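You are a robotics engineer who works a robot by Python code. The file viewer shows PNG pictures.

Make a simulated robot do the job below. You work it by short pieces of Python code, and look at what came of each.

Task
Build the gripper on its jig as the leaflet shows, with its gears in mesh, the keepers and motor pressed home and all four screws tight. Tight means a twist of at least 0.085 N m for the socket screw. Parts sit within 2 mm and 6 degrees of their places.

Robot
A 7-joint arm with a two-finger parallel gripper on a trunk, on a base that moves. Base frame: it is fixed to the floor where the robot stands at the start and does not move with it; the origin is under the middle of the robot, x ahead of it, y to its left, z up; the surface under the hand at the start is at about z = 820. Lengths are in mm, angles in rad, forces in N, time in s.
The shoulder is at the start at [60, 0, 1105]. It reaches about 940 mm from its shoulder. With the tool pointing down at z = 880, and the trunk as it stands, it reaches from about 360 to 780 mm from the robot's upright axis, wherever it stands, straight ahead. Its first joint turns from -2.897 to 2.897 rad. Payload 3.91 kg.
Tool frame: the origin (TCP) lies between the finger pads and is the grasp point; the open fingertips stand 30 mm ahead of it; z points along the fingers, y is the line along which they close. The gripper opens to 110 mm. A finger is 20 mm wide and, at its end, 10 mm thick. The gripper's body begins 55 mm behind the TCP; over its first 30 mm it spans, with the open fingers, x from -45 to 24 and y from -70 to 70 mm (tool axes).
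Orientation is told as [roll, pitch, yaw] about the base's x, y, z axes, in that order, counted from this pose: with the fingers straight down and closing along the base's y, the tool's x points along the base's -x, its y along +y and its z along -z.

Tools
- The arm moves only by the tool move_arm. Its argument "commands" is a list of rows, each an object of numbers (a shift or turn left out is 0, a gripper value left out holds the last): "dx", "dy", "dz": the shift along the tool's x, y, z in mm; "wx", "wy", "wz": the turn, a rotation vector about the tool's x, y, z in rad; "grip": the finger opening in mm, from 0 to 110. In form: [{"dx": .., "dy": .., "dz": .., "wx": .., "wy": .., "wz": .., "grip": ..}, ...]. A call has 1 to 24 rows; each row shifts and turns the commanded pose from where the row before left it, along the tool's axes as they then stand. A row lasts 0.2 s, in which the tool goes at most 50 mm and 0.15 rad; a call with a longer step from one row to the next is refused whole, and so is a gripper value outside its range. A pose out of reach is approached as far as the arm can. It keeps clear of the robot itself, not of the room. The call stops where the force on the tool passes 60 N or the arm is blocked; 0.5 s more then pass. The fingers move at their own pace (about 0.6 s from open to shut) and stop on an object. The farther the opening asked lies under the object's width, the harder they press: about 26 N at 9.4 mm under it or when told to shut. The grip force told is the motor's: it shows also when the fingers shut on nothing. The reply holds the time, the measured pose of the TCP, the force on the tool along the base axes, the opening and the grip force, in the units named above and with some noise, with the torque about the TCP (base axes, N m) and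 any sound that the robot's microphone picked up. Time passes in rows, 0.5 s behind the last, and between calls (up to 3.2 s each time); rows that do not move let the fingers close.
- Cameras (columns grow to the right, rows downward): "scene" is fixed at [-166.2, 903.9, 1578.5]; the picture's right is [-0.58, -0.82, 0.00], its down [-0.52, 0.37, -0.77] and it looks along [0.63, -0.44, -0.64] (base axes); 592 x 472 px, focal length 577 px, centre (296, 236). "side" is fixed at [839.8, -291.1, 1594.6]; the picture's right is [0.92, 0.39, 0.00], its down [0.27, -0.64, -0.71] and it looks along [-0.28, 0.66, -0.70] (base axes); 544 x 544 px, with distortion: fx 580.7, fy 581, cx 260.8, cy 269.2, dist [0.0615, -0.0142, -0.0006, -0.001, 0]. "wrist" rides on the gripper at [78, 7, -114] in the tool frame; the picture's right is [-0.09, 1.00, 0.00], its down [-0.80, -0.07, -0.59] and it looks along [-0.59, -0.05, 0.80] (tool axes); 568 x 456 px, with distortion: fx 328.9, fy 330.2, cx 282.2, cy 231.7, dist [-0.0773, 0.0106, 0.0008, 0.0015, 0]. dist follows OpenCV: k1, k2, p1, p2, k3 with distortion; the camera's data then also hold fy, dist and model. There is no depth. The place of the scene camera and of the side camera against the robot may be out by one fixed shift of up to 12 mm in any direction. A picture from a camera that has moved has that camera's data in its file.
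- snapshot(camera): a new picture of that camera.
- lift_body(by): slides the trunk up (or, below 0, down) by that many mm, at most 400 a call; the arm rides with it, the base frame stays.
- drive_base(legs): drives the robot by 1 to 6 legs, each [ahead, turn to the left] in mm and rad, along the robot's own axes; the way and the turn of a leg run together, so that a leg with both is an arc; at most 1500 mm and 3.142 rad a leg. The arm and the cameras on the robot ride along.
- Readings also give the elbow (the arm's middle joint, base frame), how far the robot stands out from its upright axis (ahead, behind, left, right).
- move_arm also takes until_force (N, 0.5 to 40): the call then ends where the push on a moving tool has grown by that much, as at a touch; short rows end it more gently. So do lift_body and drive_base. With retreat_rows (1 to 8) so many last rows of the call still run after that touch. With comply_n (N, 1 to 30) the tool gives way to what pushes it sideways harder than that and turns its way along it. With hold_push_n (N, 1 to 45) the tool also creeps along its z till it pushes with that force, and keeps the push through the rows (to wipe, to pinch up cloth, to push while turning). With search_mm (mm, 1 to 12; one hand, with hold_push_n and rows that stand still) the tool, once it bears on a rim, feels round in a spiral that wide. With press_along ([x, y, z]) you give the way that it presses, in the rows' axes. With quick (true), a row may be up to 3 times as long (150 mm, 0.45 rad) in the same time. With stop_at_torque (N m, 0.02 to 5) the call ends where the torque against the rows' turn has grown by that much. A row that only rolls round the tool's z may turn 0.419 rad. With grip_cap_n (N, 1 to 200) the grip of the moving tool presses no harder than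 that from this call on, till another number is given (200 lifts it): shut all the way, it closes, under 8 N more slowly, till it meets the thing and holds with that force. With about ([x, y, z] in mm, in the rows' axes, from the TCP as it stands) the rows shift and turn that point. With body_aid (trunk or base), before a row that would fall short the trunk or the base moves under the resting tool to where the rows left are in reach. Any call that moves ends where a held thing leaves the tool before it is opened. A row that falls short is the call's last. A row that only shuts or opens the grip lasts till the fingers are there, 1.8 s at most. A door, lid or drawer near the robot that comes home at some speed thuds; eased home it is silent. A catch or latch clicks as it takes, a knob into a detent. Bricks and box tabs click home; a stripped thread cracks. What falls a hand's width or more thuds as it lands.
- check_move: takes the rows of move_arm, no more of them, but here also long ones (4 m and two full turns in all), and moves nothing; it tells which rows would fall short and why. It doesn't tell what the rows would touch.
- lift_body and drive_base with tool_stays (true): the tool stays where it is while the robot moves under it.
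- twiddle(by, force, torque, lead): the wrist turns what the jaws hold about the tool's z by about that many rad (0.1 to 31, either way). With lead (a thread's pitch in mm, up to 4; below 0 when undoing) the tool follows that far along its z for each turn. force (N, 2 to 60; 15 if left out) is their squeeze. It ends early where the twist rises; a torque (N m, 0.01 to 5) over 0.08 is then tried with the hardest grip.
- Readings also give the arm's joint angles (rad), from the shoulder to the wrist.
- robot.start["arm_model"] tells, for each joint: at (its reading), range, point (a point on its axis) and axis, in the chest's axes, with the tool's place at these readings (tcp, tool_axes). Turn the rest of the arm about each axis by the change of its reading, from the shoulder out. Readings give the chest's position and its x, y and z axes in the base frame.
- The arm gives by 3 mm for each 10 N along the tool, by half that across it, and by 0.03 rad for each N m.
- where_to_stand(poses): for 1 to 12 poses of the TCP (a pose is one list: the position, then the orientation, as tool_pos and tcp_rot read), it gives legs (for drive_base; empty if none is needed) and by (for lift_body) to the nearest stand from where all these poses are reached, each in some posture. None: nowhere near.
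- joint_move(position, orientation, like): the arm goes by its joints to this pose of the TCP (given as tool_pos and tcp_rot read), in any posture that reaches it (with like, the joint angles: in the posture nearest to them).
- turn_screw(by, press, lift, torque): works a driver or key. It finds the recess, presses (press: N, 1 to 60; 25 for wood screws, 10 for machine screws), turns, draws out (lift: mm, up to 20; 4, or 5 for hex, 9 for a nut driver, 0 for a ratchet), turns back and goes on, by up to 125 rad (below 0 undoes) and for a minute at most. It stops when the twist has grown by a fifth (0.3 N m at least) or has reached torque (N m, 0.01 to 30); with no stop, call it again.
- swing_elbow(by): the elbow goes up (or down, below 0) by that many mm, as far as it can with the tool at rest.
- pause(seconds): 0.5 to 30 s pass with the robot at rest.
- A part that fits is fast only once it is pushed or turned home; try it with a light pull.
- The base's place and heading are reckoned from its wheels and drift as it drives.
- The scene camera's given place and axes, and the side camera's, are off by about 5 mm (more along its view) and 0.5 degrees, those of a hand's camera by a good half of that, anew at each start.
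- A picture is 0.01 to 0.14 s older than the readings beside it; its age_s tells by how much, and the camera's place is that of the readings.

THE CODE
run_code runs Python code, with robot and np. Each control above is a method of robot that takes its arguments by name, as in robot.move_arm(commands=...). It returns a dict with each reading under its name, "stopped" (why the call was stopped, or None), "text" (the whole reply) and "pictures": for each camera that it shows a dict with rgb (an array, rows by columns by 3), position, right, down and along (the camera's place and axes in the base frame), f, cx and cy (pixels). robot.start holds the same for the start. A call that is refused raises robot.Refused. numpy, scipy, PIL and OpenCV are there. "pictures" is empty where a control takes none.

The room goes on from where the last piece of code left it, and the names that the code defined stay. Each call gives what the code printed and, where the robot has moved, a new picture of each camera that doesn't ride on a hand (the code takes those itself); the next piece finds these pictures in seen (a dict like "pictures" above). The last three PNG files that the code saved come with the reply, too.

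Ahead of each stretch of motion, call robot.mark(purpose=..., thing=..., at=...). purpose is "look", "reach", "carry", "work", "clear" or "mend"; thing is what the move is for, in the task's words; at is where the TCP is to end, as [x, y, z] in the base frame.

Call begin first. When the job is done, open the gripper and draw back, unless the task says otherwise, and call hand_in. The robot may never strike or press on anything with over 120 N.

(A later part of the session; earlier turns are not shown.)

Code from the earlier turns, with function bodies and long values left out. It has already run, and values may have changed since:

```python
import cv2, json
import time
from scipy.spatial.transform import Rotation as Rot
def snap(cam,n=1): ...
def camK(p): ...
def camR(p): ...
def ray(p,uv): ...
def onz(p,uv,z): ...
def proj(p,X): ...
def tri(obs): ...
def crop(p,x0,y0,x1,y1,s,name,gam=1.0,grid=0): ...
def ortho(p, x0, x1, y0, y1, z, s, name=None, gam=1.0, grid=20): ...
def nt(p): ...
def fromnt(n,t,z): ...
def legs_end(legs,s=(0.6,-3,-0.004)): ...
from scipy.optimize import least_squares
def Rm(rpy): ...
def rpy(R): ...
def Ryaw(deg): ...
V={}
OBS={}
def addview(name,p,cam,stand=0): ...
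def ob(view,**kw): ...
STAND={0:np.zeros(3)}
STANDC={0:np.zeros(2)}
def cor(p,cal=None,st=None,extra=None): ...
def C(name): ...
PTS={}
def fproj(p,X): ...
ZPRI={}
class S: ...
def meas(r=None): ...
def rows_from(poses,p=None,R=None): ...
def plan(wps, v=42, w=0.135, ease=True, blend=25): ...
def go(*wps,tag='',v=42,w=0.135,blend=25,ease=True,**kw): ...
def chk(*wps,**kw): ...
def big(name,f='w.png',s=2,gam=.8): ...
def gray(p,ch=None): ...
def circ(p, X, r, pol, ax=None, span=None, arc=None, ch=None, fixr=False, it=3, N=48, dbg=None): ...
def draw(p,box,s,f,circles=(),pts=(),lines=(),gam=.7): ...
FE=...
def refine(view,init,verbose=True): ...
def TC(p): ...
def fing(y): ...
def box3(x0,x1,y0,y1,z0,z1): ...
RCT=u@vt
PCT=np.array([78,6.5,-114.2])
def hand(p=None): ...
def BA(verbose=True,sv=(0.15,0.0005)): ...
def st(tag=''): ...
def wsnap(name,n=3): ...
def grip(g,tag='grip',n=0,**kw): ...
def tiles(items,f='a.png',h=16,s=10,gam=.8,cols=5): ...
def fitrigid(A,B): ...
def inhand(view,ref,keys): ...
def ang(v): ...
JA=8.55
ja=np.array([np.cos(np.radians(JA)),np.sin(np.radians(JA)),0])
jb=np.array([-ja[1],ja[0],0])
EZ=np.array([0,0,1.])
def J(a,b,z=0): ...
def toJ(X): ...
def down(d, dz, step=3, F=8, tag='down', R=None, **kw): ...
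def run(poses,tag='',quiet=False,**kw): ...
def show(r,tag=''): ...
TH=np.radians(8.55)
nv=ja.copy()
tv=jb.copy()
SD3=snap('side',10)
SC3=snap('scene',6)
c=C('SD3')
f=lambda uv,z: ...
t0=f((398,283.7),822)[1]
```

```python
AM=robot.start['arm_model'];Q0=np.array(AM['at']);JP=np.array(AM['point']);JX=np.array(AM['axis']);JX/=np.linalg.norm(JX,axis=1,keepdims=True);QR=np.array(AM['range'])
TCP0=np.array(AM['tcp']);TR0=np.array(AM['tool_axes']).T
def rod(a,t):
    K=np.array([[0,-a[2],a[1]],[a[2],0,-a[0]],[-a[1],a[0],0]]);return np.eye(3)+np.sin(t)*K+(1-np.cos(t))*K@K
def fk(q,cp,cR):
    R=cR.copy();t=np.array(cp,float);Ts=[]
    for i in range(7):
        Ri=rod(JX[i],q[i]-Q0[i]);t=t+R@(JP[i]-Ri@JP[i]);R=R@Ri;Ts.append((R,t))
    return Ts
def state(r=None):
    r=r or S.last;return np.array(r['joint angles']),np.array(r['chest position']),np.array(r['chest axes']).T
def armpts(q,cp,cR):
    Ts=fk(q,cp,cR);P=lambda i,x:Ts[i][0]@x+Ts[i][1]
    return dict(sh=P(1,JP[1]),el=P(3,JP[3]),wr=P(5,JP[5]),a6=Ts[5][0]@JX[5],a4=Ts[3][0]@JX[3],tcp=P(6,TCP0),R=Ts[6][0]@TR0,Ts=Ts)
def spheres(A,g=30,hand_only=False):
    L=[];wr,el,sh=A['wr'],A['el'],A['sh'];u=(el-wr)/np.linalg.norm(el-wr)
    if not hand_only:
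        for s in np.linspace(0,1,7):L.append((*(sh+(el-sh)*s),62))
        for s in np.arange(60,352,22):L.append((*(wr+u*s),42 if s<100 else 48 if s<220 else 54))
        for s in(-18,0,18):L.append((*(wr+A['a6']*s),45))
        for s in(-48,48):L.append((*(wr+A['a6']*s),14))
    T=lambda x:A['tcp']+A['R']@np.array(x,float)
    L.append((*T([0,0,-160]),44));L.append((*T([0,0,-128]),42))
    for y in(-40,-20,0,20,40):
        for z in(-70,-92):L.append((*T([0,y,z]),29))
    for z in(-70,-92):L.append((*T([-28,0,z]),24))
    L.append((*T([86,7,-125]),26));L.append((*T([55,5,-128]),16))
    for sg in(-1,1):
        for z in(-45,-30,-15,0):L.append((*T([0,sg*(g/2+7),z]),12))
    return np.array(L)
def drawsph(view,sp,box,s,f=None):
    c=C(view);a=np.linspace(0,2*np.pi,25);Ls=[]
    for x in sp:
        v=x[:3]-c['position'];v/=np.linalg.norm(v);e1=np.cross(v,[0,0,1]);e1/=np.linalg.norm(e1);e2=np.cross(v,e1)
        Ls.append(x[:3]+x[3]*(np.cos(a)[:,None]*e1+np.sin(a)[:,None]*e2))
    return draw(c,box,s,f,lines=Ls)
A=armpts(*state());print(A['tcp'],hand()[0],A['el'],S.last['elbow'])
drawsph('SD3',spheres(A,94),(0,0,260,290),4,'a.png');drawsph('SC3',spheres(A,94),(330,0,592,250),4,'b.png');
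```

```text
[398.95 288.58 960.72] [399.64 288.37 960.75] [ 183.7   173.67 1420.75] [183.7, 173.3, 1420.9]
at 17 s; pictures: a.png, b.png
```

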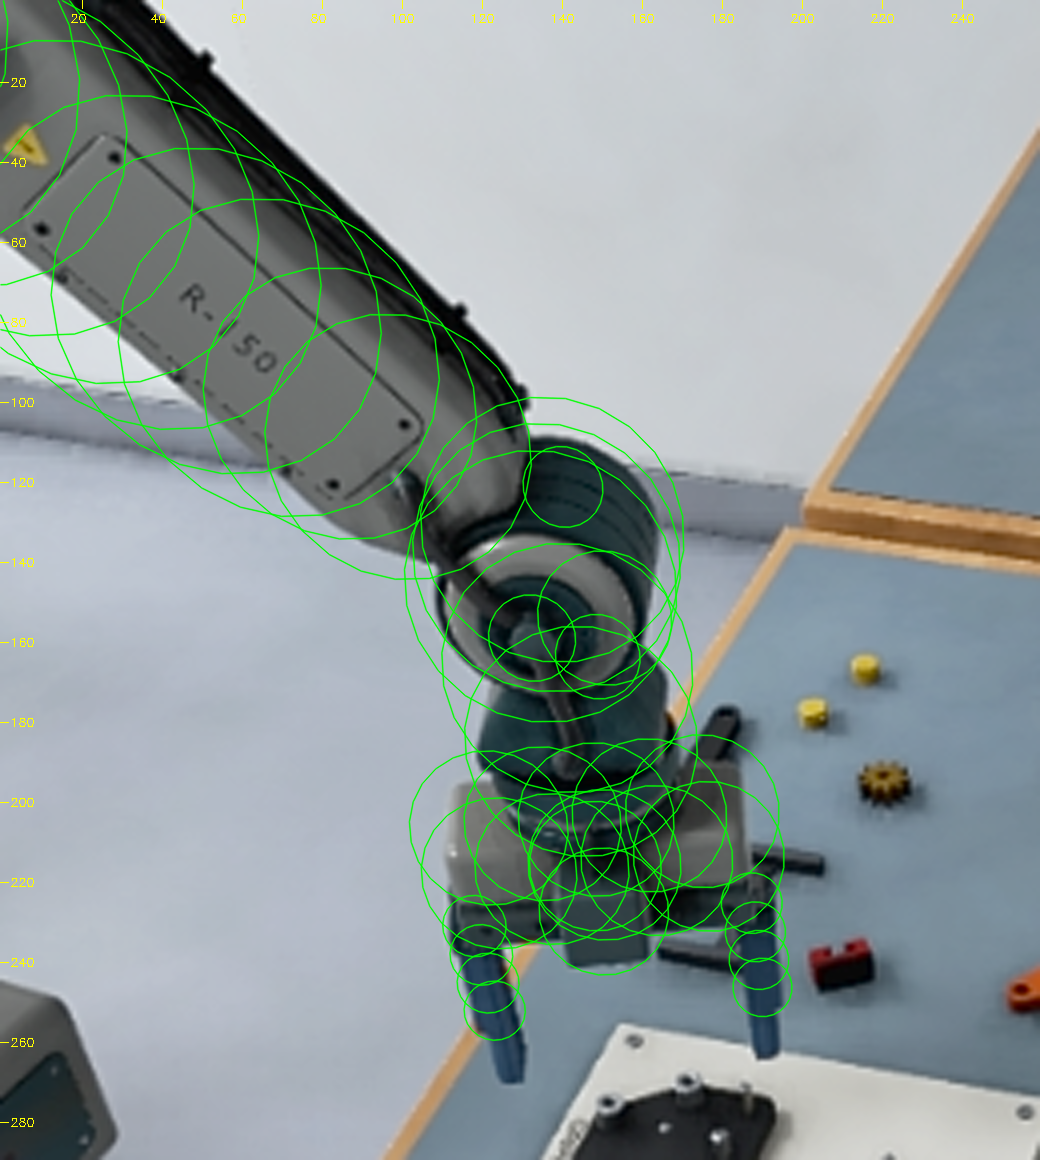

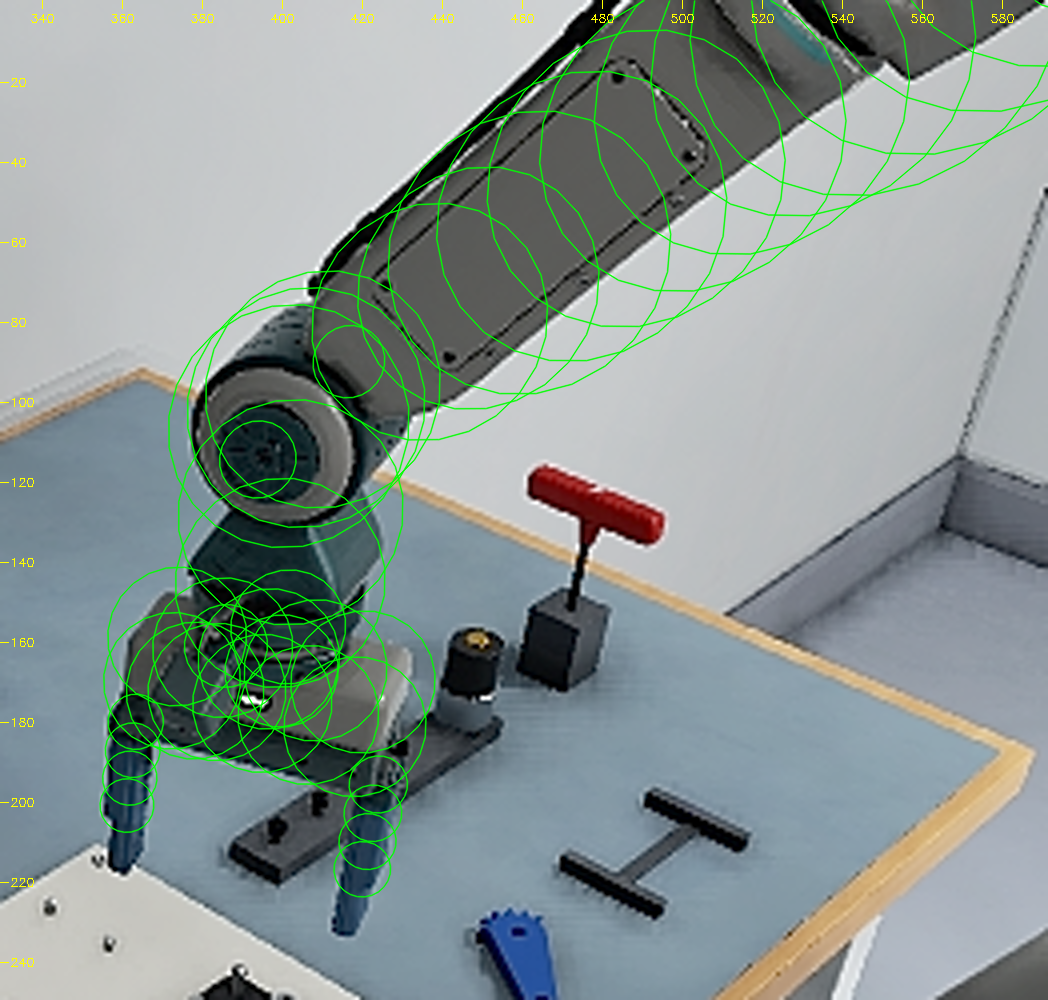

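```python
from scipy.optimize import minimize
MNT=np.array([nv,tv,EZ])  # base -> (n,t,z)
def dtri(P,T):
    a,b,c=T;n=np.cross(b-a,c-a);n/=np.linalg.norm(n);h=(P-a)@n;Q=P-h[:,None]*n;ins=np.ones(len(P),bool);d=np.full(len(P),1e9)
    for u,v in((a,b),(b,c),(c,a)):
        e=v-u;ins&=(np.cross(e,Q-u)@n>=0);s=np.clip((P-u)@e/(e@e),0,1);d=np.minimum(d,np.linalg.norm(P-u-s[:,None]*e,axis=1))
    return np.where(ins,np.abs(h),d)
BD=np.array([(654,307.5,824),(805,302.5,1082),(812,720.5,1082),(661,724,824)],float)
GU=[np.array([(693,390,822),(835,388,822),(776,388,1030)],float),np.array([(697,640,822),(840,639,822),(780,639,1030)],float)]
def clear(sp):
    P=sp[:,:3]@MNT.T;r=sp[:,3]
    return dict(board=np.minimum(dtri(P,BD[[0,1,2]]),dtri(P,BD[[0,2,3]]))-r-2,gus=np.minimum(dtri(P,GU[0]),dtri(P,GU[1]))-r-1,wall=975-P[:,0]-r)
def boxpts(x0,x1,y0,y1,z0,z1):return np.array([[x,y,z] for x in(x0,x1) for y in(y0,y1) for z in(z0,z1)],float)
BODY=np.vstack([boxpts(-24,24,-62,62,-105,-55),boxpts(-45,0,-20,20,-105,-55)])
def spheres(A,g=30,hand_only=False):
    L=[];wr,el,sh=A['wr'],A['el'],A['sh'];u=(el-wr)/np.linalg.norm(el-wr)
    if not hand_only:
        for s in np.linspace(0,1,7):L.append((*(sh+(el-sh)*s),62))
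        for s in np.arange(60,352,15):L.append((*(wr+u*s),40 if s<100 else 45 if s<220 else 52))
        for s in(-18,0,18):L.append((*(wr+A['a6']*s),43))
        for s in(-46,46):L.append((*(wr+A['a6']*s),12))
    T=lambda x:A['tcp']+A['R']@np.array(x,float)
    L.append((*T([0,0,-160]),43));L.append((*T([0,0,-128]),40))
    for y in(-42,-20,0,20,42):
        for z in(-70,-92):L.append((*T([0,y,z]),28))
    for z in(-70,-92):L.append((*T([-28,0,z]),24))
    L.append((*T([86,7,-125]),26));L.append((*T([55,5,-128]),16))
    for sg in(-1,1):
        for z in(-45,-30,-15,0,20):L.append((*T([0,sg*(g/2+7),z]),12))
    return np.array(L)
def chest(nb,tb,z,psi=0):return fromnt(nb,tb,z),Rot.from_rotvec([0,0,TH+psi]).as_matrix()
def opt(target,ydir,maxmis,nb=92,g=34,seeds=12,fixb=None,gp=(-2,0,25),q4min=0.12,tips=821.0,elbow_up=False):
    best=None;rng=np.random.default_rng(0)
    def geo(x):
        cp,cR=chest(nb,x[7]*100,x[8]*100+1000);return armpts(x[:7],cp,cR)
    def eq(x):
        A=geo(x);G=MNT@(A['tcp']+A['R']@np.array(gp,float));tip=(A['tcp']+boxpts(-10,10,-g/2,g/2,0,30)@A['R'].T)[:,2].min()
        e=[(G[0]-target[0])/10,(G[1]-target[1])/10,(A['tcp'][2]+A['R'][2,2]*30-abs(A['R'][2,0])*10-tips)/10,A['R'][2,1]*10]
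        if elbow_up:e.append(x[2]*10)
        return np.array(e)
    def ineq(x):
        A=geo(x);cl=clear(spheres(A,g));y=MNT@A['R'][:,1]
        return np.r_[np.concatenate(list(cl.values()))/10-x[9],((A['tcp']+BODY@A['R'].T)[:,2]-825)/10,(abs(y[:2]@ydir)-np.cos(np.radians(maxmis)))*10,A['R'][2,0]]
    bn=[tuple(r) for r in QR];bn[3]=(q4min,2.5);bn+=[(-3,8),(-1.5,1.6),(-20,20)]
    if fixb:bn[7]=(fixb[0]/100,)*2;bn[8]=((fixb[1]-1000)/100,)*2
    for i in range(seeds):
        x0=np.r_[rng.normal([0,1.3,0,.5,-1,1.2,0],[.2,.2,.1 if elbow_up else 1,.1,1,.3,1.5]),rng.uniform(1,3),rng.uniform(-.5,1),0]
        try:s=minimize(lambda x:-x[9],x0,method='SLSQP',bounds=bn,constraints=[dict(type='eq',fun=eq),dict(type='ineq',fun=ineq)],options=dict(maxiter=80))
        except Exception as e:continue
        if np.abs(eq(s.x)).max()<.02 and ineq(s.x).min()>-.02 and(best is None or s.x[9]>best[9]):best=s.x
    if best is None:print('none');return
    A=geo(best);z=MNT@A['R'][:,2]
    print('clear %.1f'%(best[9]*10),{k:round(v.min(),1) for k,v in clear(spheres(A,g)).items()},'q',best[:7],'tb %.0f zs %.0f'%(best[7]*100,best[8]*100+1000),'wr',MNT@A['wr'],'el',MNT@A['el'],'tilt %.0f az %.0f'%(np.degrees(np.arccos(-z[2])),ang(z)))
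    return best
t0=time.time()
PADY=np.array([27.3,-10.9])/29.4;LNKY=np.array([.958,.287])
print('pad');opt((930,441),PADY,3,g=42,seeds=6);opt((930,441),PADY,3,g=42,seeds=4,elbow_up=True);print(time.time()-t0)
print('link');opt((907,538),LNKY,45,seeds=8);print(time.time()-t0)
```

```text
pad
clear 8.9 {'board': np.float64(8.9), 'gus': np.float64(8.9), 'wall': np.float64(8.9)} q [ 0.3   1.91  1.76  0.52 -0.83  0.91  1.72] tb 292 zs 1150 wr [847.41 260.6  946.78] el [ 507.56  221.27 1029.84] tilt 60 az 65
clear 8.9 {'board': np.float64(15.5), 'gus': np.float64(8.9), 'wall': np.float64(8.9)} q [-0.19  1.38  0.    0.67  1.28  0.83  1.38] tb 126 zs 1041 wr [847.41 260.6  946.78] el [ 525.4   197.96 1074.6 ] tilt 60 az 65
20.344503164291382
link
clear -24.6 {'board': np.float64(-24.6), 'gus': np.float64(-24.6), 'wall': np.float64(39.0)} q [-0.16  0.99 -0.17  1.23 -1.19  0.7  -1.26] tb 644 zs 960 wr [789.86 686.93 960.82] el [ 486.05  692.05 1138.65] tilt 56 az -52
40.27537560462952
at 17 s; pictures: none, as the robot has not moved
```

```python
def opt(target,ydir,maxmis,x0s,nb=92,g=34,fixb=None,gp=(-2,0,25),q4min=0.12,tips=821.0,elbow_up=True,tiltmax=90,tbr=(-3,12)):
    best=None
    def geo(x):
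        cp,cR=chest(nb,x[7]*100,x[8]*100+1000);return armpts(x[:7],cp,cR)
    def eq(x):
        A=geo(x);G=MNT@(A['tcp']+A['R']@np.array(gp,float))
        e=[(G[0]-target[0])/10,(G[1]-target[1])/10,(A['tcp'][2]+A['R'][2,2]*30-abs(A['R'][2,0])*10-tips)/10,A['R'][2,1]*10]
        if elbow_up:e.append(x[2]*10)
        return np.array(e)
    def ineq(x):
        A=geo(x);cl=clear(spheres(A,g));y=MNT@A['R'][:,1]
        return np.r_[np.concatenate(list(cl.values()))/10-x[9],((A['tcp']+BODY@A['R'].T)[:,2]-825)/10,(abs(y[:2]@ydir)-np.cos(np.radians(maxmis)))*10,A['R'][2,0],(-A['R'][2,2]-np.cos(np.radians(tiltmax)))*10]
    bn=[tuple(r) for r in QR];bn[3]=(q4min,2.5);bn+=[tbr,(-1.5,1.6),(-20,20)]
    if fixb:bn[7]=(fixb[0]/100,)*2;bn[8]=((fixb[1]-1000)/100,)*2
    for x0 in x0s:
        s=minimize(lambda x:-x[9],np.array(x0,float),method='SLSQP',bounds=bn,constraints=[dict(type='eq',fun=eq),dict(type='ineq',fun=ineq)],options=dict(maxiter=100))
        if np.abs(eq(s.x)).max()<.02 and ineq(s.x).min()>-.02 and(best is None or s.x[9]>best[9]):best=s.x
    if best is None:print('none');return
    A=geo(best);z=MNT@A['R'][:,2]
    print('clear %.1f'%(best[9]*10),{k:round(float(v.min()),1) for k,v in clear(spheres(A,g)).items()},'q',best[:7],'tb %.0f zs %.0f'%(best[7]*100,best[8]*100+1000),'wr',MNT@A['wr'],'el',MNT@A['el'],'tilt %.0f az %.0f'%(np.degrees(np.arccos(-z[2])),ang(z)))
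    return best
xr=[-.19,1.38,0,.67,1.28,.83,1.38,1.26,.41,0];xl=[.19,1.38,0,.67,-1.28,.83,-1.38,9,.41,0]
print('link left');xL=opt((892,587),LNKY,5,[xl],nb=76);opt((892,587),LNKY,20,[xl],nb=76);opt((896,574),LNKY,5,[xl],nb=76);opt((892,587),LNKY,5,[xl],nb=50)
print('link right');opt((907,538),LNKY,45,[xr]);opt((907,538),LNKY,45,[xr,[0,1.6,1.5,.4,0,1,1.5,2,0,0]],elbow_up=False)
print('pad');opt((930,441),PADY,12,[xr],g=42);opt((930,441),PADY,12,[xr],g=42,nb=70);opt((928,436),PADY,6,[xr],g=40,nb=85,gp=(0,0,25))
```

```text
link left
clear -4.6 {'board': 38.8, 'gus': -4.6, 'wall': 31.1} q [ 0.16  1.64  0.    0.2  -1.21  1.13 -1.46] tb 906 zs 1053 wr [850.1  790.55 928.93] el [507.37 845.97 987.27] tilt 65 az -78
clear 3.1 {'board': 24.1, 'gus': 3.1, 'wall': 22.3} q [ 0.    1.47  0.    0.21 -1.15  1.43 -1.52] tb 794 zs 929 wr [869.9  793.64 928.93] el [517.84 793.63 928.92] tilt 65 az -84
clear -13.6 {'board': 25.6, 'gus': -13.6, 'wall': 27.1} q [ 0.15  1.6   0.    0.24 -1.21  1.15 -1.46] tb 885 zs 1035 wr [854.1  777.55 928.93] el [510.42 828.98 985.3 ] tilt 65 az -78
clear -7.0 {'board': 19.6, 'gus': -7.0, 'wall': 33.9} q [ 0.    1.47  0.    0.21 -1.15  1.31 -1.57] tb 789 zs 929 wr [843.9  789.18 928.93] el [491.84 789.16 928.92] tilt 65 az -77
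link right
clear -33.3 {'board': -33.3, 'gus': 3.3, 'wall': 24.8} q [-0.32  1.45  0.    0.12  1.05  1.02  1.86] tb 108 zs 881 wr [846.19 339.27 928.91] el [514.19 228.67 890.34] tilt 65 az 73
clear -14.4 {'board': -14.4, 'gus': -4.7, 'wall': 29.5} q [ 0.1   1.6   1.86  0.74 -1.05  0.84  2.3 ] tb 170 zs 878 wr [836.36 342.55 928.91] el [533.85 169.83 877.9 ] tilt 65 az 70
pad
clear 9.4 {'board': 9.5, 'gus': 9.4, 'wall': 9.5} q [-0.33  1.49  0.    0.15  0.75  0.91  2.09] tb 47 zs 970 wr [846.75 282.2  974.48] el [513.56 169.22 961.61] tilt 52 az 62
clear 9.2 {'board': 9.2, 'gus': 9.2, 'wall': 9.2} q [-0.21  1.47  0.    0.15  0.88  1.    1.94] tb 117 zs 944 wr [846.88 271.85 962.27] el [503.24 197.59 943.87] tilt 56 az 64
clear 12.3 {'board': 12.3, 'gus': 12.3, 'wall': 12.3} q [-0.28  1.47  0.    0.16  0.78  0.99  2.02] tb 75 zs 960 wr [850.9  274.36 976.25] el [512.48 178.75 959.78] tilt 51 az 65
at 17 s; pictures: none, as the robot has not moved
```

```python
# plate features as placed (first guess: rigid transform from holes to pins)
Rr,tt=fitrigid([PTS['b_h1'][:2],PTS['b_h2'][:2]],[PTS['pinF'][:2],PTS['pinE'][:2]])
for k in('p1','p2','p3','p4','pp','s1','s2','s3','s4'):
    X=PTS['b_'+k];PTS['B_'+k]=np.r_[Rr@X[:2]+tt,X[2]+10];FE['B_'+k]=FE['b_'+k];print(k,toJ(PTS['B_'+k]))
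c7=refine('W7',{k:None for k in('B_p1','B_p2','B_p3','B_pp','B_s1','B_s2','B_s3','B_s4')})
for cc in c7:print(toJ(cc[0]))
tiles([('W7',(417,89)),('W7',(465,107)),('W7',(517,40)),('W7',(184,189)),('W7',(266,50)),('W7',(243,141))],h=14,cols=6)
c=C('SD3');print('fingerA holes',f((404.8,442.7),836),f((421,467.3),836),'fingerB',nt(PTS['fB_1']),nt(PTS['fB_2']))
print('table left end',f((200,132),820),f((470,169),820),'next',f((201,126),820))
```

```text
p1 [ 33.18  49.72 852.74]
p2 [ 33.48  17.39 852.81]
p3 [ 33.59 -17.37 852.93]
p4 [ 33.53 -49.82 852.57]
pp [  4.47 -10.8  841.89]
s1 [  5.65  49.68 849.71]
s2 [-24.22  27.6  849.42]
s3 [-23.93 -27.94 849.83]
s4 [  5.97 -49.63 849.62]
W7 B_p1 [405.7  353.51 852.74] r 3.39 res 0.07
W7 B_p2 [410.75 321.31 852.81] r 3.39 res 0.08
W7 B_p3 [416.03 286.71 852.93] r 3.32 res 0.10
W7 B_pp [385.93 288.79 841.89] r 2.68 res 0.09
W7 B_s1 [377.72 349.04 849.71] r 6.53 res 0.06
W7 B_s2 [351.3  322.55 849.42] r 6.39 res 0.06
W7 B_s3 [359.93 267.02 849.83] r 6.28 res 0.06
W7 B_s4 [393.1  249.86 849.62] r 6.38 res 0.11
[ 33.73  49.81 852.74]
[ 33.93  17.22 852.81]
[ 34.02 -17.79 852.93]
[  4.56 -11.25 841.89]
[  5.39  49.55 849.71]
[-24.67  27.28 849.42]
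[-24.39 -28.92 849.83]
[  5.86 -50.81 849.62]
fingerA holes [870.43  53.29 836.  ] [894.72  21.47 836.  ] fingerB [530.83 755.77] [541.45 717.24]
table left end [303.29 805.53 820.  ] [961.98 803.83 820.  ] next [296.49 833.57 820.  ]
at 17 s; pictures: a.png
```

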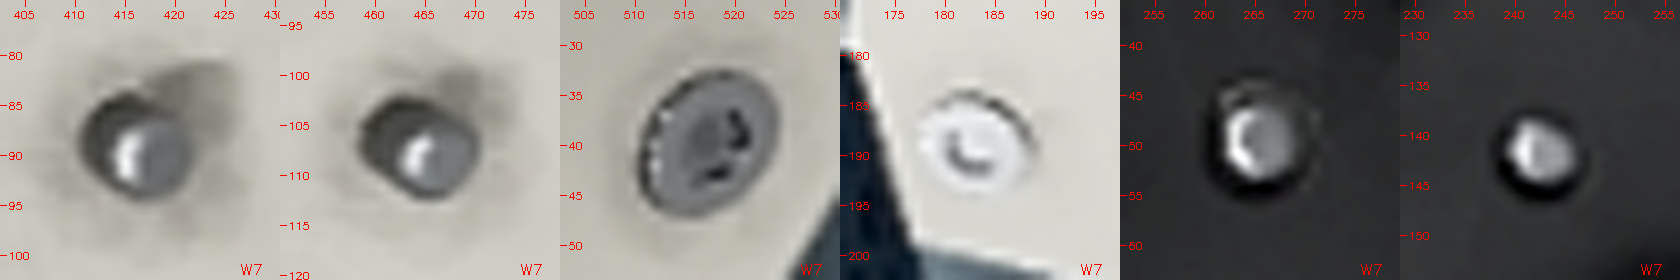

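```python
ob('W7',pinD=(416.2,89.1),pinC=(464.5,107.2),screwFL=(517.3,39.8),screwNR=(183.3,188.9))
for k in('p1','p2','p3','p4','pp','s1','s2','s3','s4'):PTS['B_'+k][2]+=2
robot.mark(purpose='reach',thing='right finger',at=list(fromnt(882,38,852)))
x,y,h0=S.last['robot x, y, heading'];print(x,y,h0,nt([x,y]))
a=np.radians(86)
legs=[[0,float(TH+a-h0)],[123,0],[0,float(-a)],[40,0]]
print(legs_end(legs,(x,y,h0)),nt(legs_end(legs,(x,y,h0))))
r=robot.drive_base(legs=legs,tool_stays=True);S.last=r;show(r);print(r['text'])
S.stand=1;STAND[1]=np.zeros(3);STANDC[1]=np.array([400.,290]);wsnap('W8');big('W8','a.png')
```

```text
0.6 -3.0 -0.004 [ 0.15 -3.06]
[ 30.4  125.56   0.15] [ 48.73 119.64]
 t 46.8 pos [403.22 289.97 960.03] rot [  0.14   0.19 -60.  ] err [ 3.22 -0.03  0.03] F [-0.6, -0.1, 0.4] T [-0.03, -0.02, -0.02] open 93.7 0.0 
t: 46.8
tool_pos: [401.4, 289.5, 960.7]
tcp_rot: [0.001, 0.002, -1.046]
ft_force: [-0.6, -0.1, 0.4]
ft_torque: [-0.03, -0.02, -0.02]
opening: 93.7
grasp_force: 0.0
joint angles: [-0.677, 0.326, -0.428, 2.351, 0.284, 0.508, 1.222]
elbow: [204.5, 241.5, 1454.9]
trunk travel left (down, up): [-549.0, 61.0]
robot x, y, heading: [26.6, 129.0, 0.159]
stands out: [454.0, 254.0, 265.0, 258.0]
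chest position: [29.1, 129.4, 1105.1]
chest axes: [[0.988, 0.1543, 0.0002], [-0.1543, 0.988, -0.0001], [-0.0002, 0.0001, 1.0]]
at 47 s; pictures: scene, side, a.png
```

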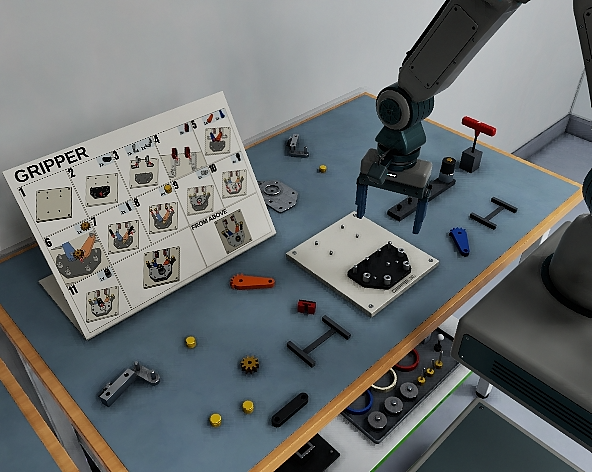

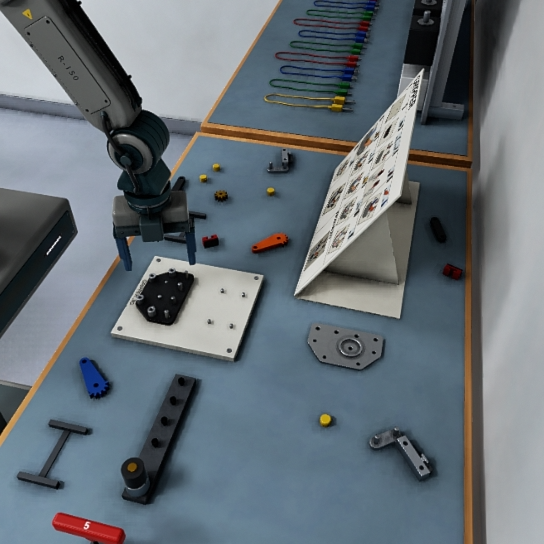

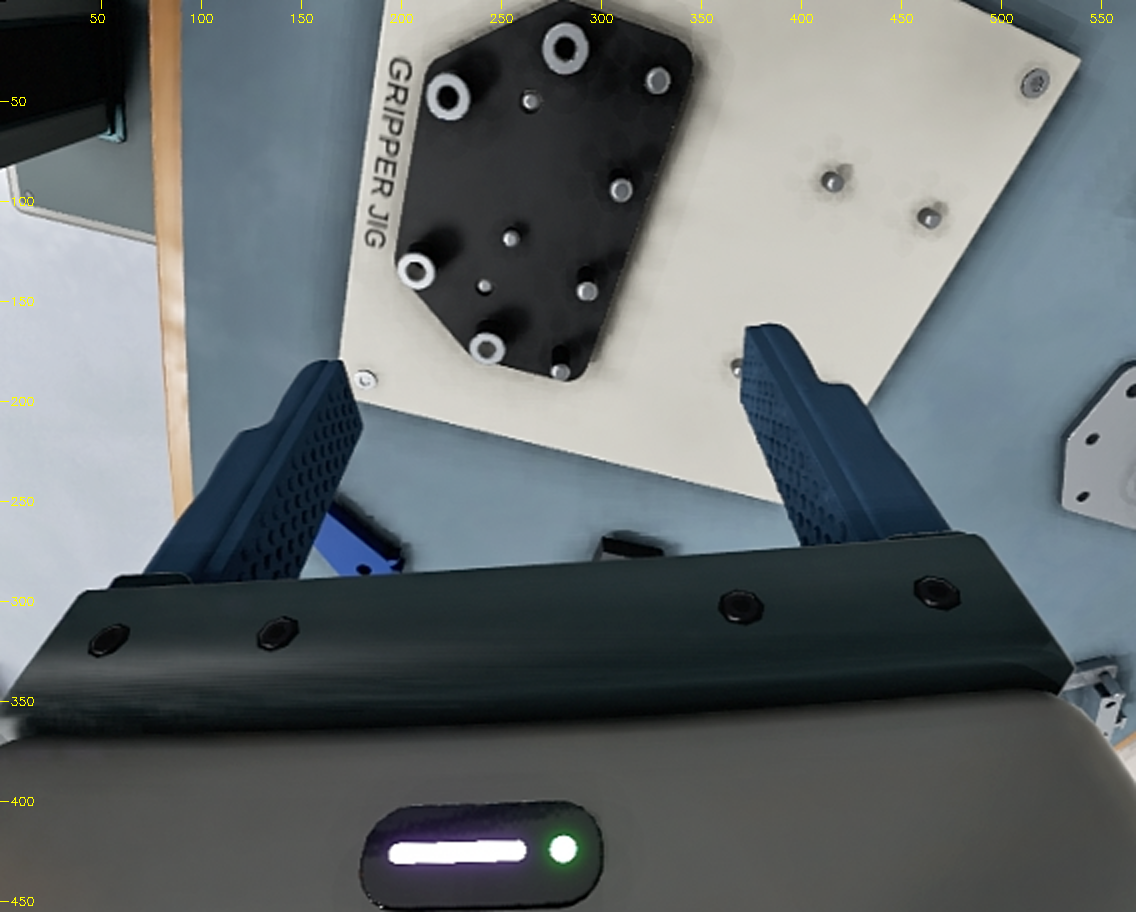

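```python
def o2w(p,R=None,stand=None):
    k=S.stand if stand is None else stand;s=STAND[k];Rz=rod(EZ,s[2]);c0=np.r_[STANDC[k],0]
    q=Rz@(np.array(p,float)-c0)+c0+np.r_[s[:2],0]
    return q if R is None else (q,Rz@R)
def w2o(p,R):
    s=STAND[S.stand];Rz=rod(EZ,s[2]);c0=np.r_[STANDC[S.stand],0]
    return Rz.T@(np.array(p,float)-c0-np.r_[s[:2],0])+c0,Rz.T@R
def hand_o(p=None):
    p=p or robot.snapshot(camera='wrist')['pictures']['wrist']
    R=camR(p).T@RCT; return np.array(p['position'])-R@PCT,R
def hand(p=None):return o2w(*hand_o(p))
def wsnap(name,n=3):
    p=snap('wrist',n);p['tp'],p['tR']=hand_o(p);addview(name,p,'wrist',S.stand);return p
def vh(view):return o2w(V[view]['tp'],V[view]['tR'],V[view]['stand'])
def state(r=None):
    r=r or S.last;return (np.array(r['joint angles']),*o2w(np.array(r['chest position']),np.array(r['chest axes']).T))
def base():
    q,cp,cR=state();print('base n,t',nt(cp),'z',cp[2],'heading',ang(cR[:,0])-JA,'q',q)
STAND[1]=np.array([-3.,-1,0])
ks=('B_p1','B_p2','B_p3','B_pp','B_s1','B_s2','B_s3','B_s4')
refine('W8',{k:OBS[k]['W7']+[-1,1] for k in ks},False)
def match(v0,v1,k,h=9):
    a=gray(V[v0]).astype(np.float32);b=gray(V[v1]).astype(np.float32);uv=OBS[k][v0]
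    T=cv2.getRectSubPix(a,(2*h+1,2*h+1),tuple(uv));W=np.float32([[1,0,uv[0]-h],[0,1,uv[1]-h]])
    _,W=cv2.findTransformECC(T,b,W,cv2.MOTION_TRANSLATION,(3,50,1e-5),None,1);ob(v1,**{k:W[:,2]+h})
for k in('pinD','pinC','screwFL','screwNR'):match('W7','W8',k)
for k in ks:
    X,r_,res=circ(C('W7'),onz(C('W7'),OBS[k]['W7'],PTS[k][2]),*FE[k]);ob('W7',**{k:fproj(C('W7'),X[None])[0]})
    ZPRI[k]=(PTS[k][2],.5)
for k in BA():
    if k[:2] in('pi','sc','B_'):print(k,toJ(PTS[k]))
base();S.p,S.R=hand()
SC4=snap('scene',4);addview('SC4',SC4,'scene');crop(SC4,390,350,560,472,7,'a.png',.8,10)
```

```text
scene [ 6.44  9.93  6.87 -6.38 -5.31  5.7 ] +- [2.55 2.34 1.53 1.89 2.1  1.57]
side [-6.65 -6.41 -1.93 -2.14  5.01  0.97] +- [1.49 1.83 1.1  1.91 1.5  1.6 ]
wrist [ 4.55 -2.89  5.08  2.7  -6.25  1.55] +- [0.27 0.27 0.39 0.92 1.   1.23]
stand 1 [-2.8  -1.13  3.31]
tool [[-0.0, -2.0], [0.6, 1.0], [-0.4, -0.5], [-0.8, 2.9], [-0.9, 0.2], [-0.1, 0.3], [0.5, -0.4], [-0.4, -0.4], [-0.4, -0.1], [-0.4, 0.7], [0.7, 0.1]]
SC0 30 rms 0.22 worst leafTR 0.55 
SD0 40 rms 0.23 worst o_2 0.77 
W0 19 rms 0.16 worst c_s1 0.31 [-0.02  0.01 -0.05 -0.27  0.28  0.38]
W1 16 rms 0.17 worst o_2 0.40 [-0.05  0.01 -0.05  0.02  0.15  0.21]
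W2 13 rms 0.17 worst b_p2 0.34 [-0.05  0.03  0.03  0.13  0.05 -0.03]
W3 9 rms 0.11 worst b_p2 0.19 [ 0.11 -0.05 -0.06 -0.14 -0.12 -0.11]
W5 10 rms 0.22 worst pinD 0.40 [-0.04  0.06 -0.09  0.06  0.11  0.11]
W6 4 rms 0.06 worst screwFR 0.08 [-0.04 -0.02 -0.01 -0.04  0.07 -0.09]
W7 12 rms 0.19 worst B_pp 0.43 [ 0.12 -0.03  0.08 -0.07 -0.48 -0.32]
W8 12 rms 0.29 worst screwNR 0.78 [-0.   -0.    0.15 -0.09 -0.1   0.  ]
screwFR [156.57 -87.61 831.63]
screwFL [156.2   87.93 831.33]
screwNR [-38.81 -87.95 831.38]
screwNL [-39.01  88.63 831.1 ]
pinE [ -0.07 -32.05 833.9 ]
pinD [105.58  38.02 834.06]
pinC [145.39  38.05 834.33]
pinB [105.64 -37.71 834.12]
pinA [145.7  -37.78 834.18]
pinF [ -0.24  32.23 834.  ]
B_p1 [ 33.5   49.88 855.67]
B_p2 [ 33.84  17.54 854.78]
B_p3 [ 33.88 -17.18 854.93]
B_pp [  4.47 -10.92 843.9 ]
B_s1 [  5.57  49.62 851.81]
B_s2 [-24.22  27.56 851.42]
B_s3 [-23.99 -28.12 851.82]
B_s4 [  5.97 -49.85 851.62]
base n,t [ 45.42 121.65] z 1105.1 heading 0.5162044783695681 q [-0.68  0.33 -0.43  2.35  0.28  0.51  1.22]
at 47 s; pictures: a.png
```

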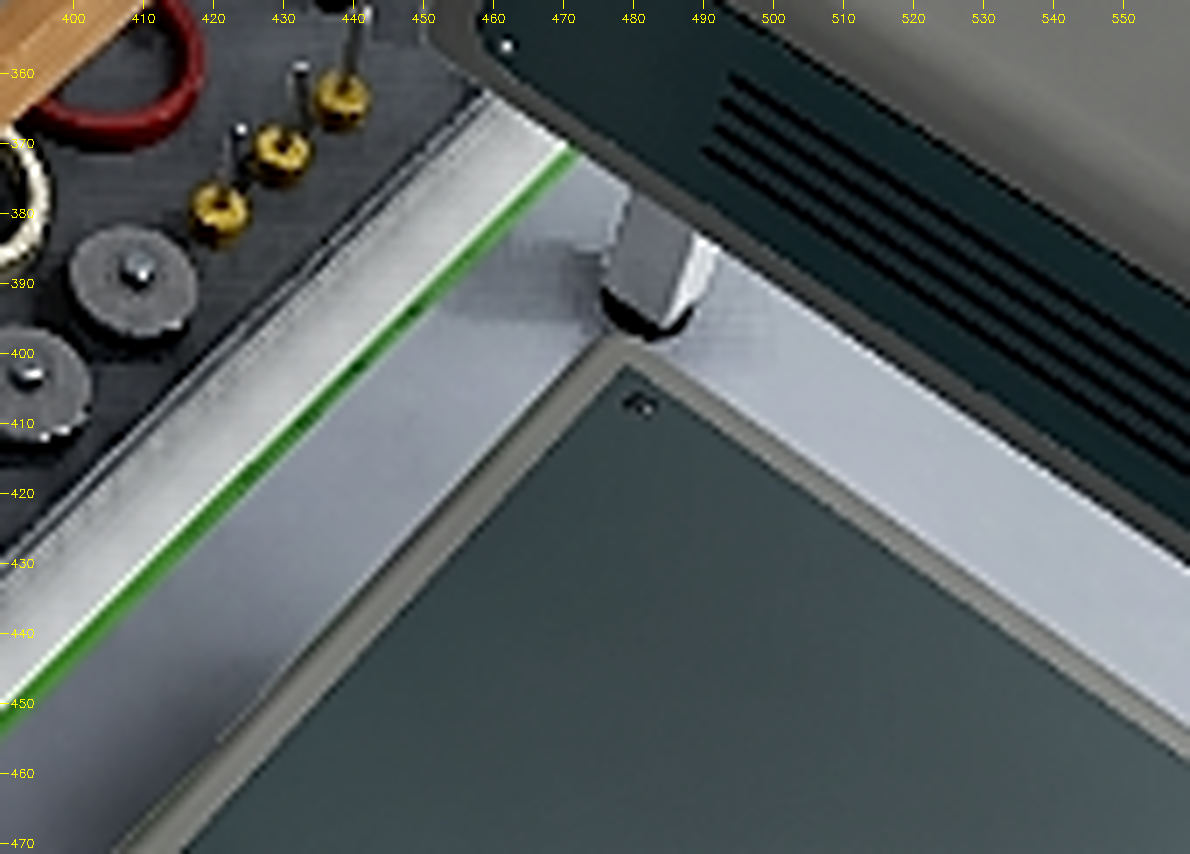

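```python
c=C('SC4');f=lambda uv,z:np.r_[nt(onz(c,uv,z)),z]
q,cp,cR=state()
for z in(235,245,255,265):
    X=onz(c,(481,407.3),z);print(z,'screw in robot frame',(X-cp)@cR,'base edge',f((450,424),z),f((421,455.5),z),'shelf',f((440,401.3),z),f((391,449.5),z))
```

```text
235 screw in robot frame [ 221.33 -200.52 -870.17] base edge [296.7   26.07 235.  ] [295.11 153.24 235.  ] shelf [355.56 -12.57 235.  ] [356.93 194.83 235.  ]
245 screw in robot frame [ 219.11 -193.06 -860.16] base edge [294.21  32.74 245.  ] [292.63 158.95 245.  ] shelf [352.63  -5.61 245.  ] [353.98 200.24 245.  ]
255 screw in robot frame [ 216.9  -185.59 -850.16] base edge [291.72  39.42 255.  ] [290.15 164.67 255.  ] shelf [349.69   1.35 255.  ] [351.04 205.64 255.  ]
265 screw in robot frame [ 214.69 -178.12 -840.16] base edge [289.22  46.09 265.  ] [287.67 170.39 265.  ] shelf [346.76   8.32 265.  ] [348.09 211.05 265.  ]
at 47 s; pictures: none, as the robot has not moved
```

```python
def Rt_(yaw,tilt=0):return Rm([0,-np.radians(tilt),np.radians(yaw)])
def drive(legs,**kw):
    r=robot.drive_base(legs=legs,**kw);S.last=r
    k=max(STAND)+1;STAND[k]=STAND[S.stand].copy();STANDC[k]=STANDC[S.stand].copy();S.stand=k
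    S.p,S.R=hand();show(r,'drive');base();return r
def lift(by,**kw):
    r=robot.lift_body(by=by,**kw);S.last=r;e=hand()[0]-S.p
    if not kw.get('tool_stays'):S.p=S.p+[0,0,e[2]]
    show(r,'lift');base();return r
drive([[44,-0.008]])
wsnap('W9')
tA=fromnt(850,62,1040)
chk((fromnt(640,160,1020),Rt_(-50,5),50),(tA,Rt_(-44,12)))
```

```text
drive t 48.0 pos [444.82 291.24 959.99] rot [  0.03   0.23 -60.18] err [0. 0. 0.] F [0.6, -0.7, -0.9] T [0.03, -0.09, 0.01] open 93.7 0.1 
base n,t [ 90.   120.96] z 1104.3 heading 0.06969892403951405 q [-0.68  0.33 -0.43  2.35  0.29  0.51  1.22]
every row is in reach
at 48 s; pictures: scene, side
```

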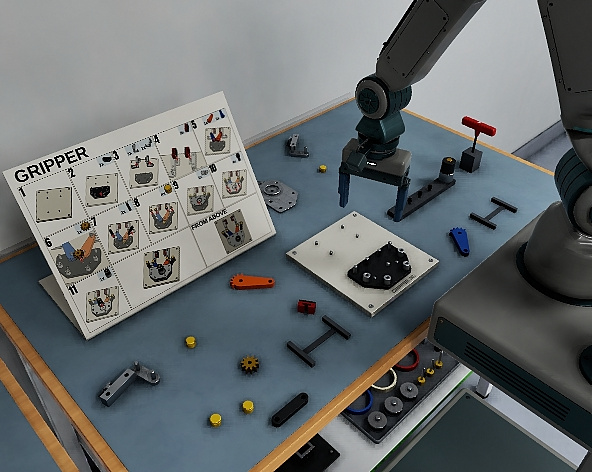

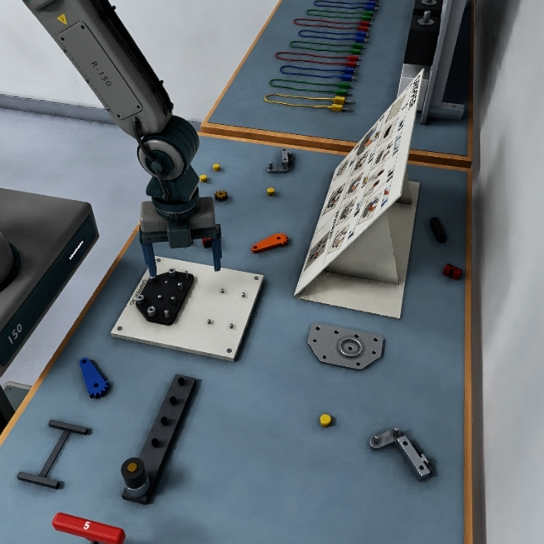

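```python
r=go((fromnt(640,160,1020),Rt_(-50,5),50),(tA,Rt_(-44,12)))
wsnap('W10')
lift(-95)
wsnap('W11');big('W9','a.png');big('W11','b.png')
```

```text
t 50.6 pos [ 831.54  187.6  1042.67] rot [ -0.31 -11.96 -43.86] err [ 0.2  -0.08  2.67] F [0.2, 0.3, -0.5] T [-0.03, 0.02, 0.0] open 49.9 0.1 
lift t 52.4 pos [831.75 188.52 947.46] rot [ -0.14 -11.96 -43.96] err [0.41 0.84 0.  ] F [0.2, -1.0, 0.2] T [0.0, 0.0, 0.01] open 49.9 0.1 
base n,t [ 90.36 122.02] z 1012.1 heading 0.09321042713427374 q [-0.14  0.96 -0.42  0.92  0.2   1.17  0.77]
at 52 s; pictures: scene, side, a.png, b.png
```

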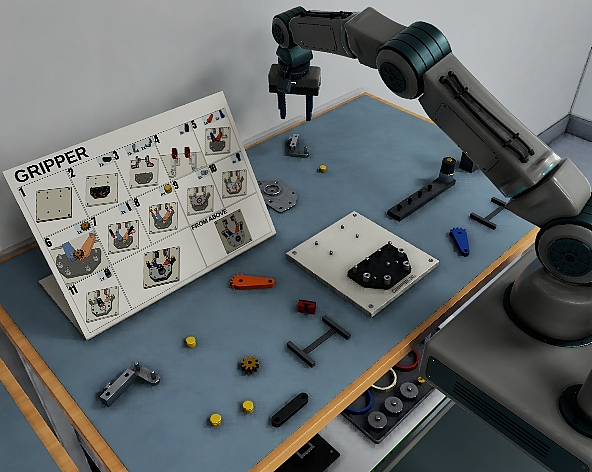

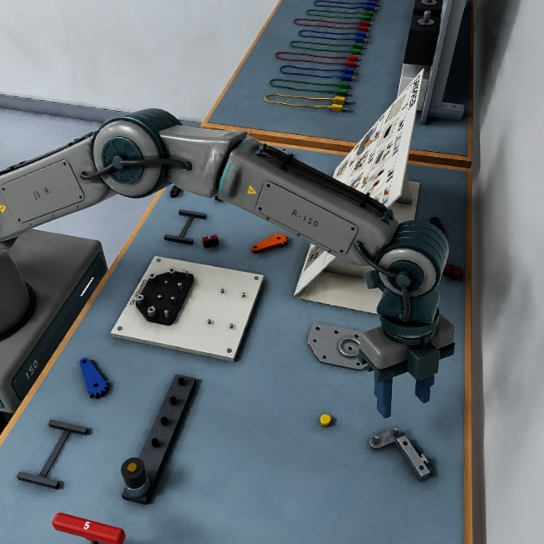

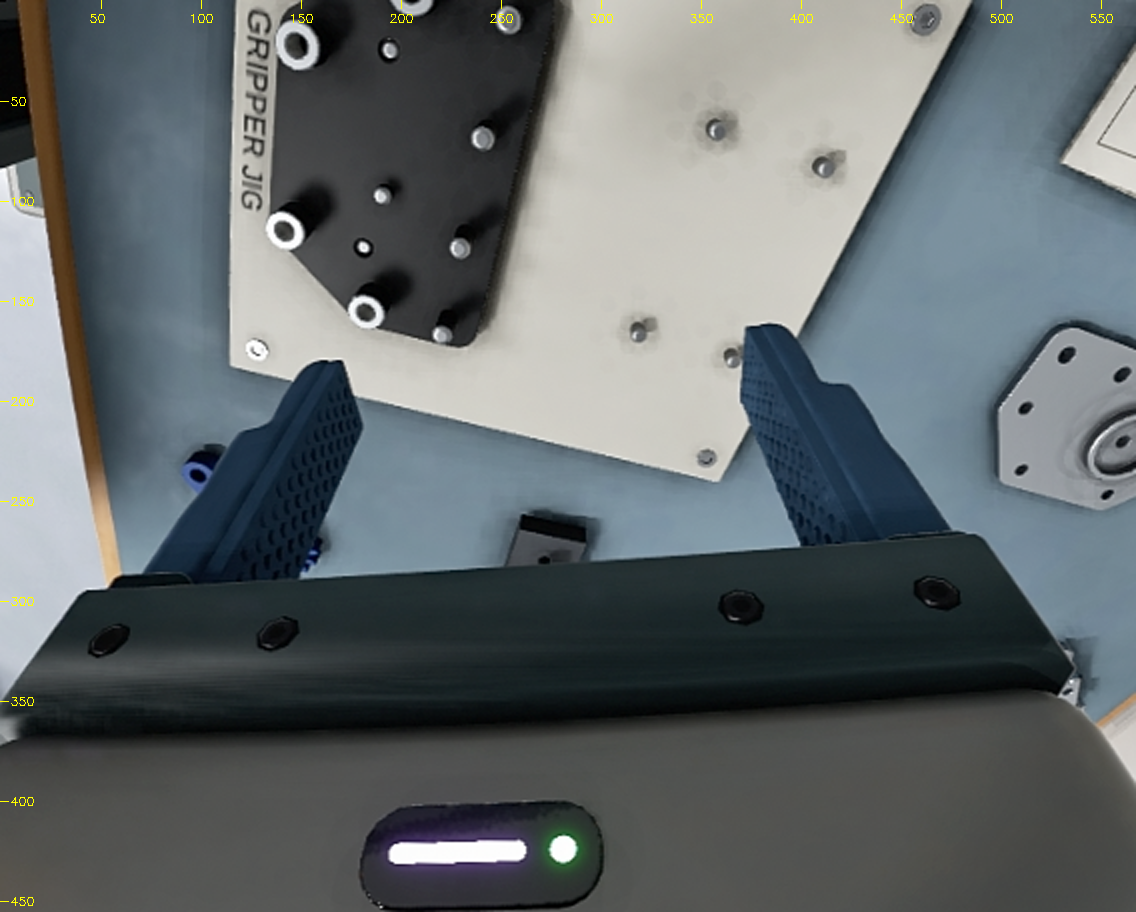

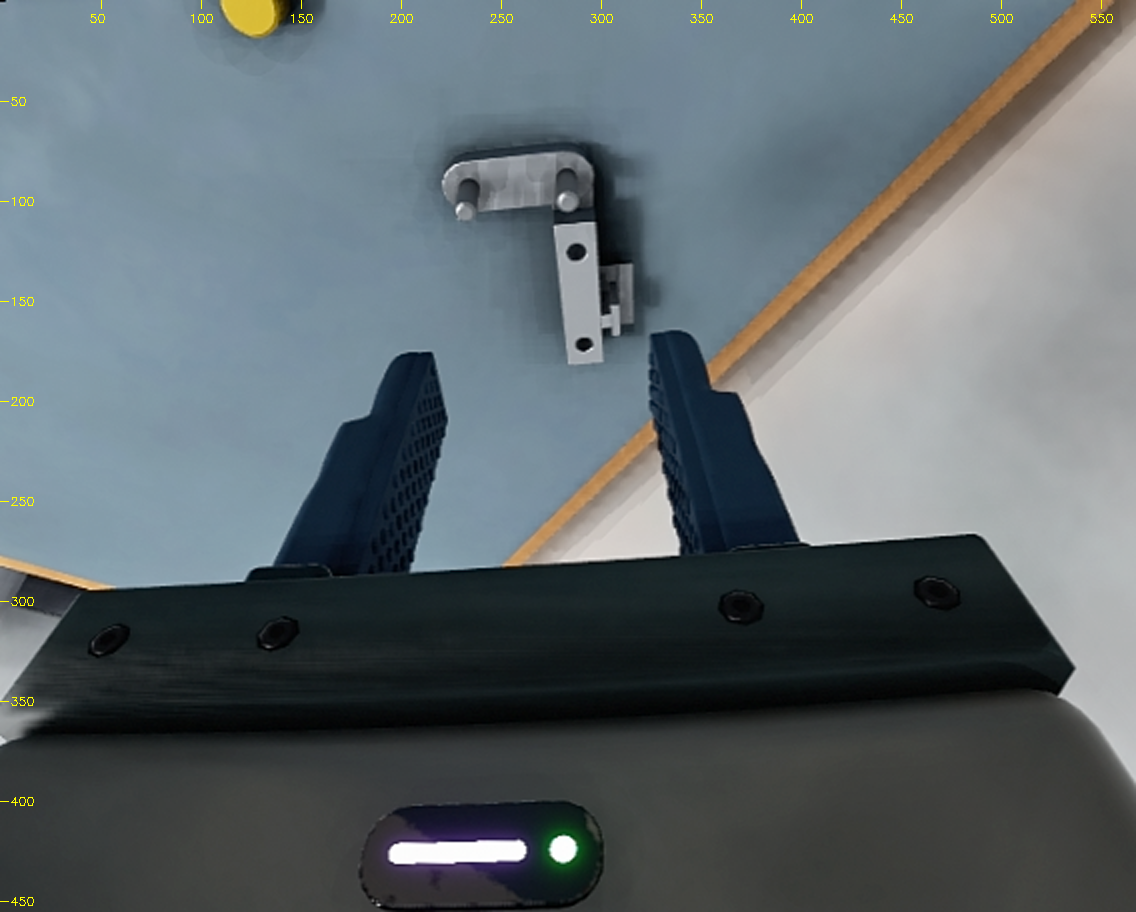

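```python
def localize(items,set_=True):
    # items: [(view,key)] with OBS present and PTS known; updates the current stand
    k0=V[items[0][0]]['stand'];s0=STAND[k0].copy()
    def f(x):
        return np.r_[np.concatenate([(fproj(cor(V[v],st=x),PTS[k][None])[0]-OBS[k][v])/.3 for v,k in items]),(x-s0)/[10,10,.01]]
    s=least_squares(f,s0,x_scale=[1,1,.003],loss='soft_l1',f_scale=2)
    print('stand',s0*[1,1,1e3],'->',s.x*[1,1,1e3],'res',(s.fun[:-3]*.3).round(1))
    if set_:
        if k0==S.stand:po,Ro=w2o(S.p,S.R)
        STAND[k0]=s.x
        if k0==S.stand:S.p,S.R=o2w(po,Ro)
ks=('B_p2','B_p3','B_pp','B_s2','B_s3','B_s4')
refine('W9',{k:None for k in ks},False);refine('W9',{k:OBS[k]['W9'] for k in ks},False)
localize([('W9',k) for k in ks])
print([fproj(C('W9'),PTS['pin'+k][None]) for k in 'ABCD'])
tiles([('W9',(365,178)),('W9',(319,165)),('W9',(412,83)),('W9',(358,64))],'c.png',h=14,cols=4)
crop(V['W11'],205,55,335,195,8,'a.png',.7,10)
crop(V['W10'],215,40,345,180,8,'b.png',.7,10)
```

```text
stand [-2.8  -1.13  3.31] -> [-2.31  0.68  2.04] res [-0.   0.3 -0.2 -0.1  0.6 -0.2 -0.1  0.1 -0.2  0.   0.1 -0. ]
[array([[366.01, 179.  ]]), array([[318.9 , 165.69]]), array([[411.72,  83.41]]), array([[358.02,  64.46]])]
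at 52 s; pictures: c.png, a.png, b.png
```

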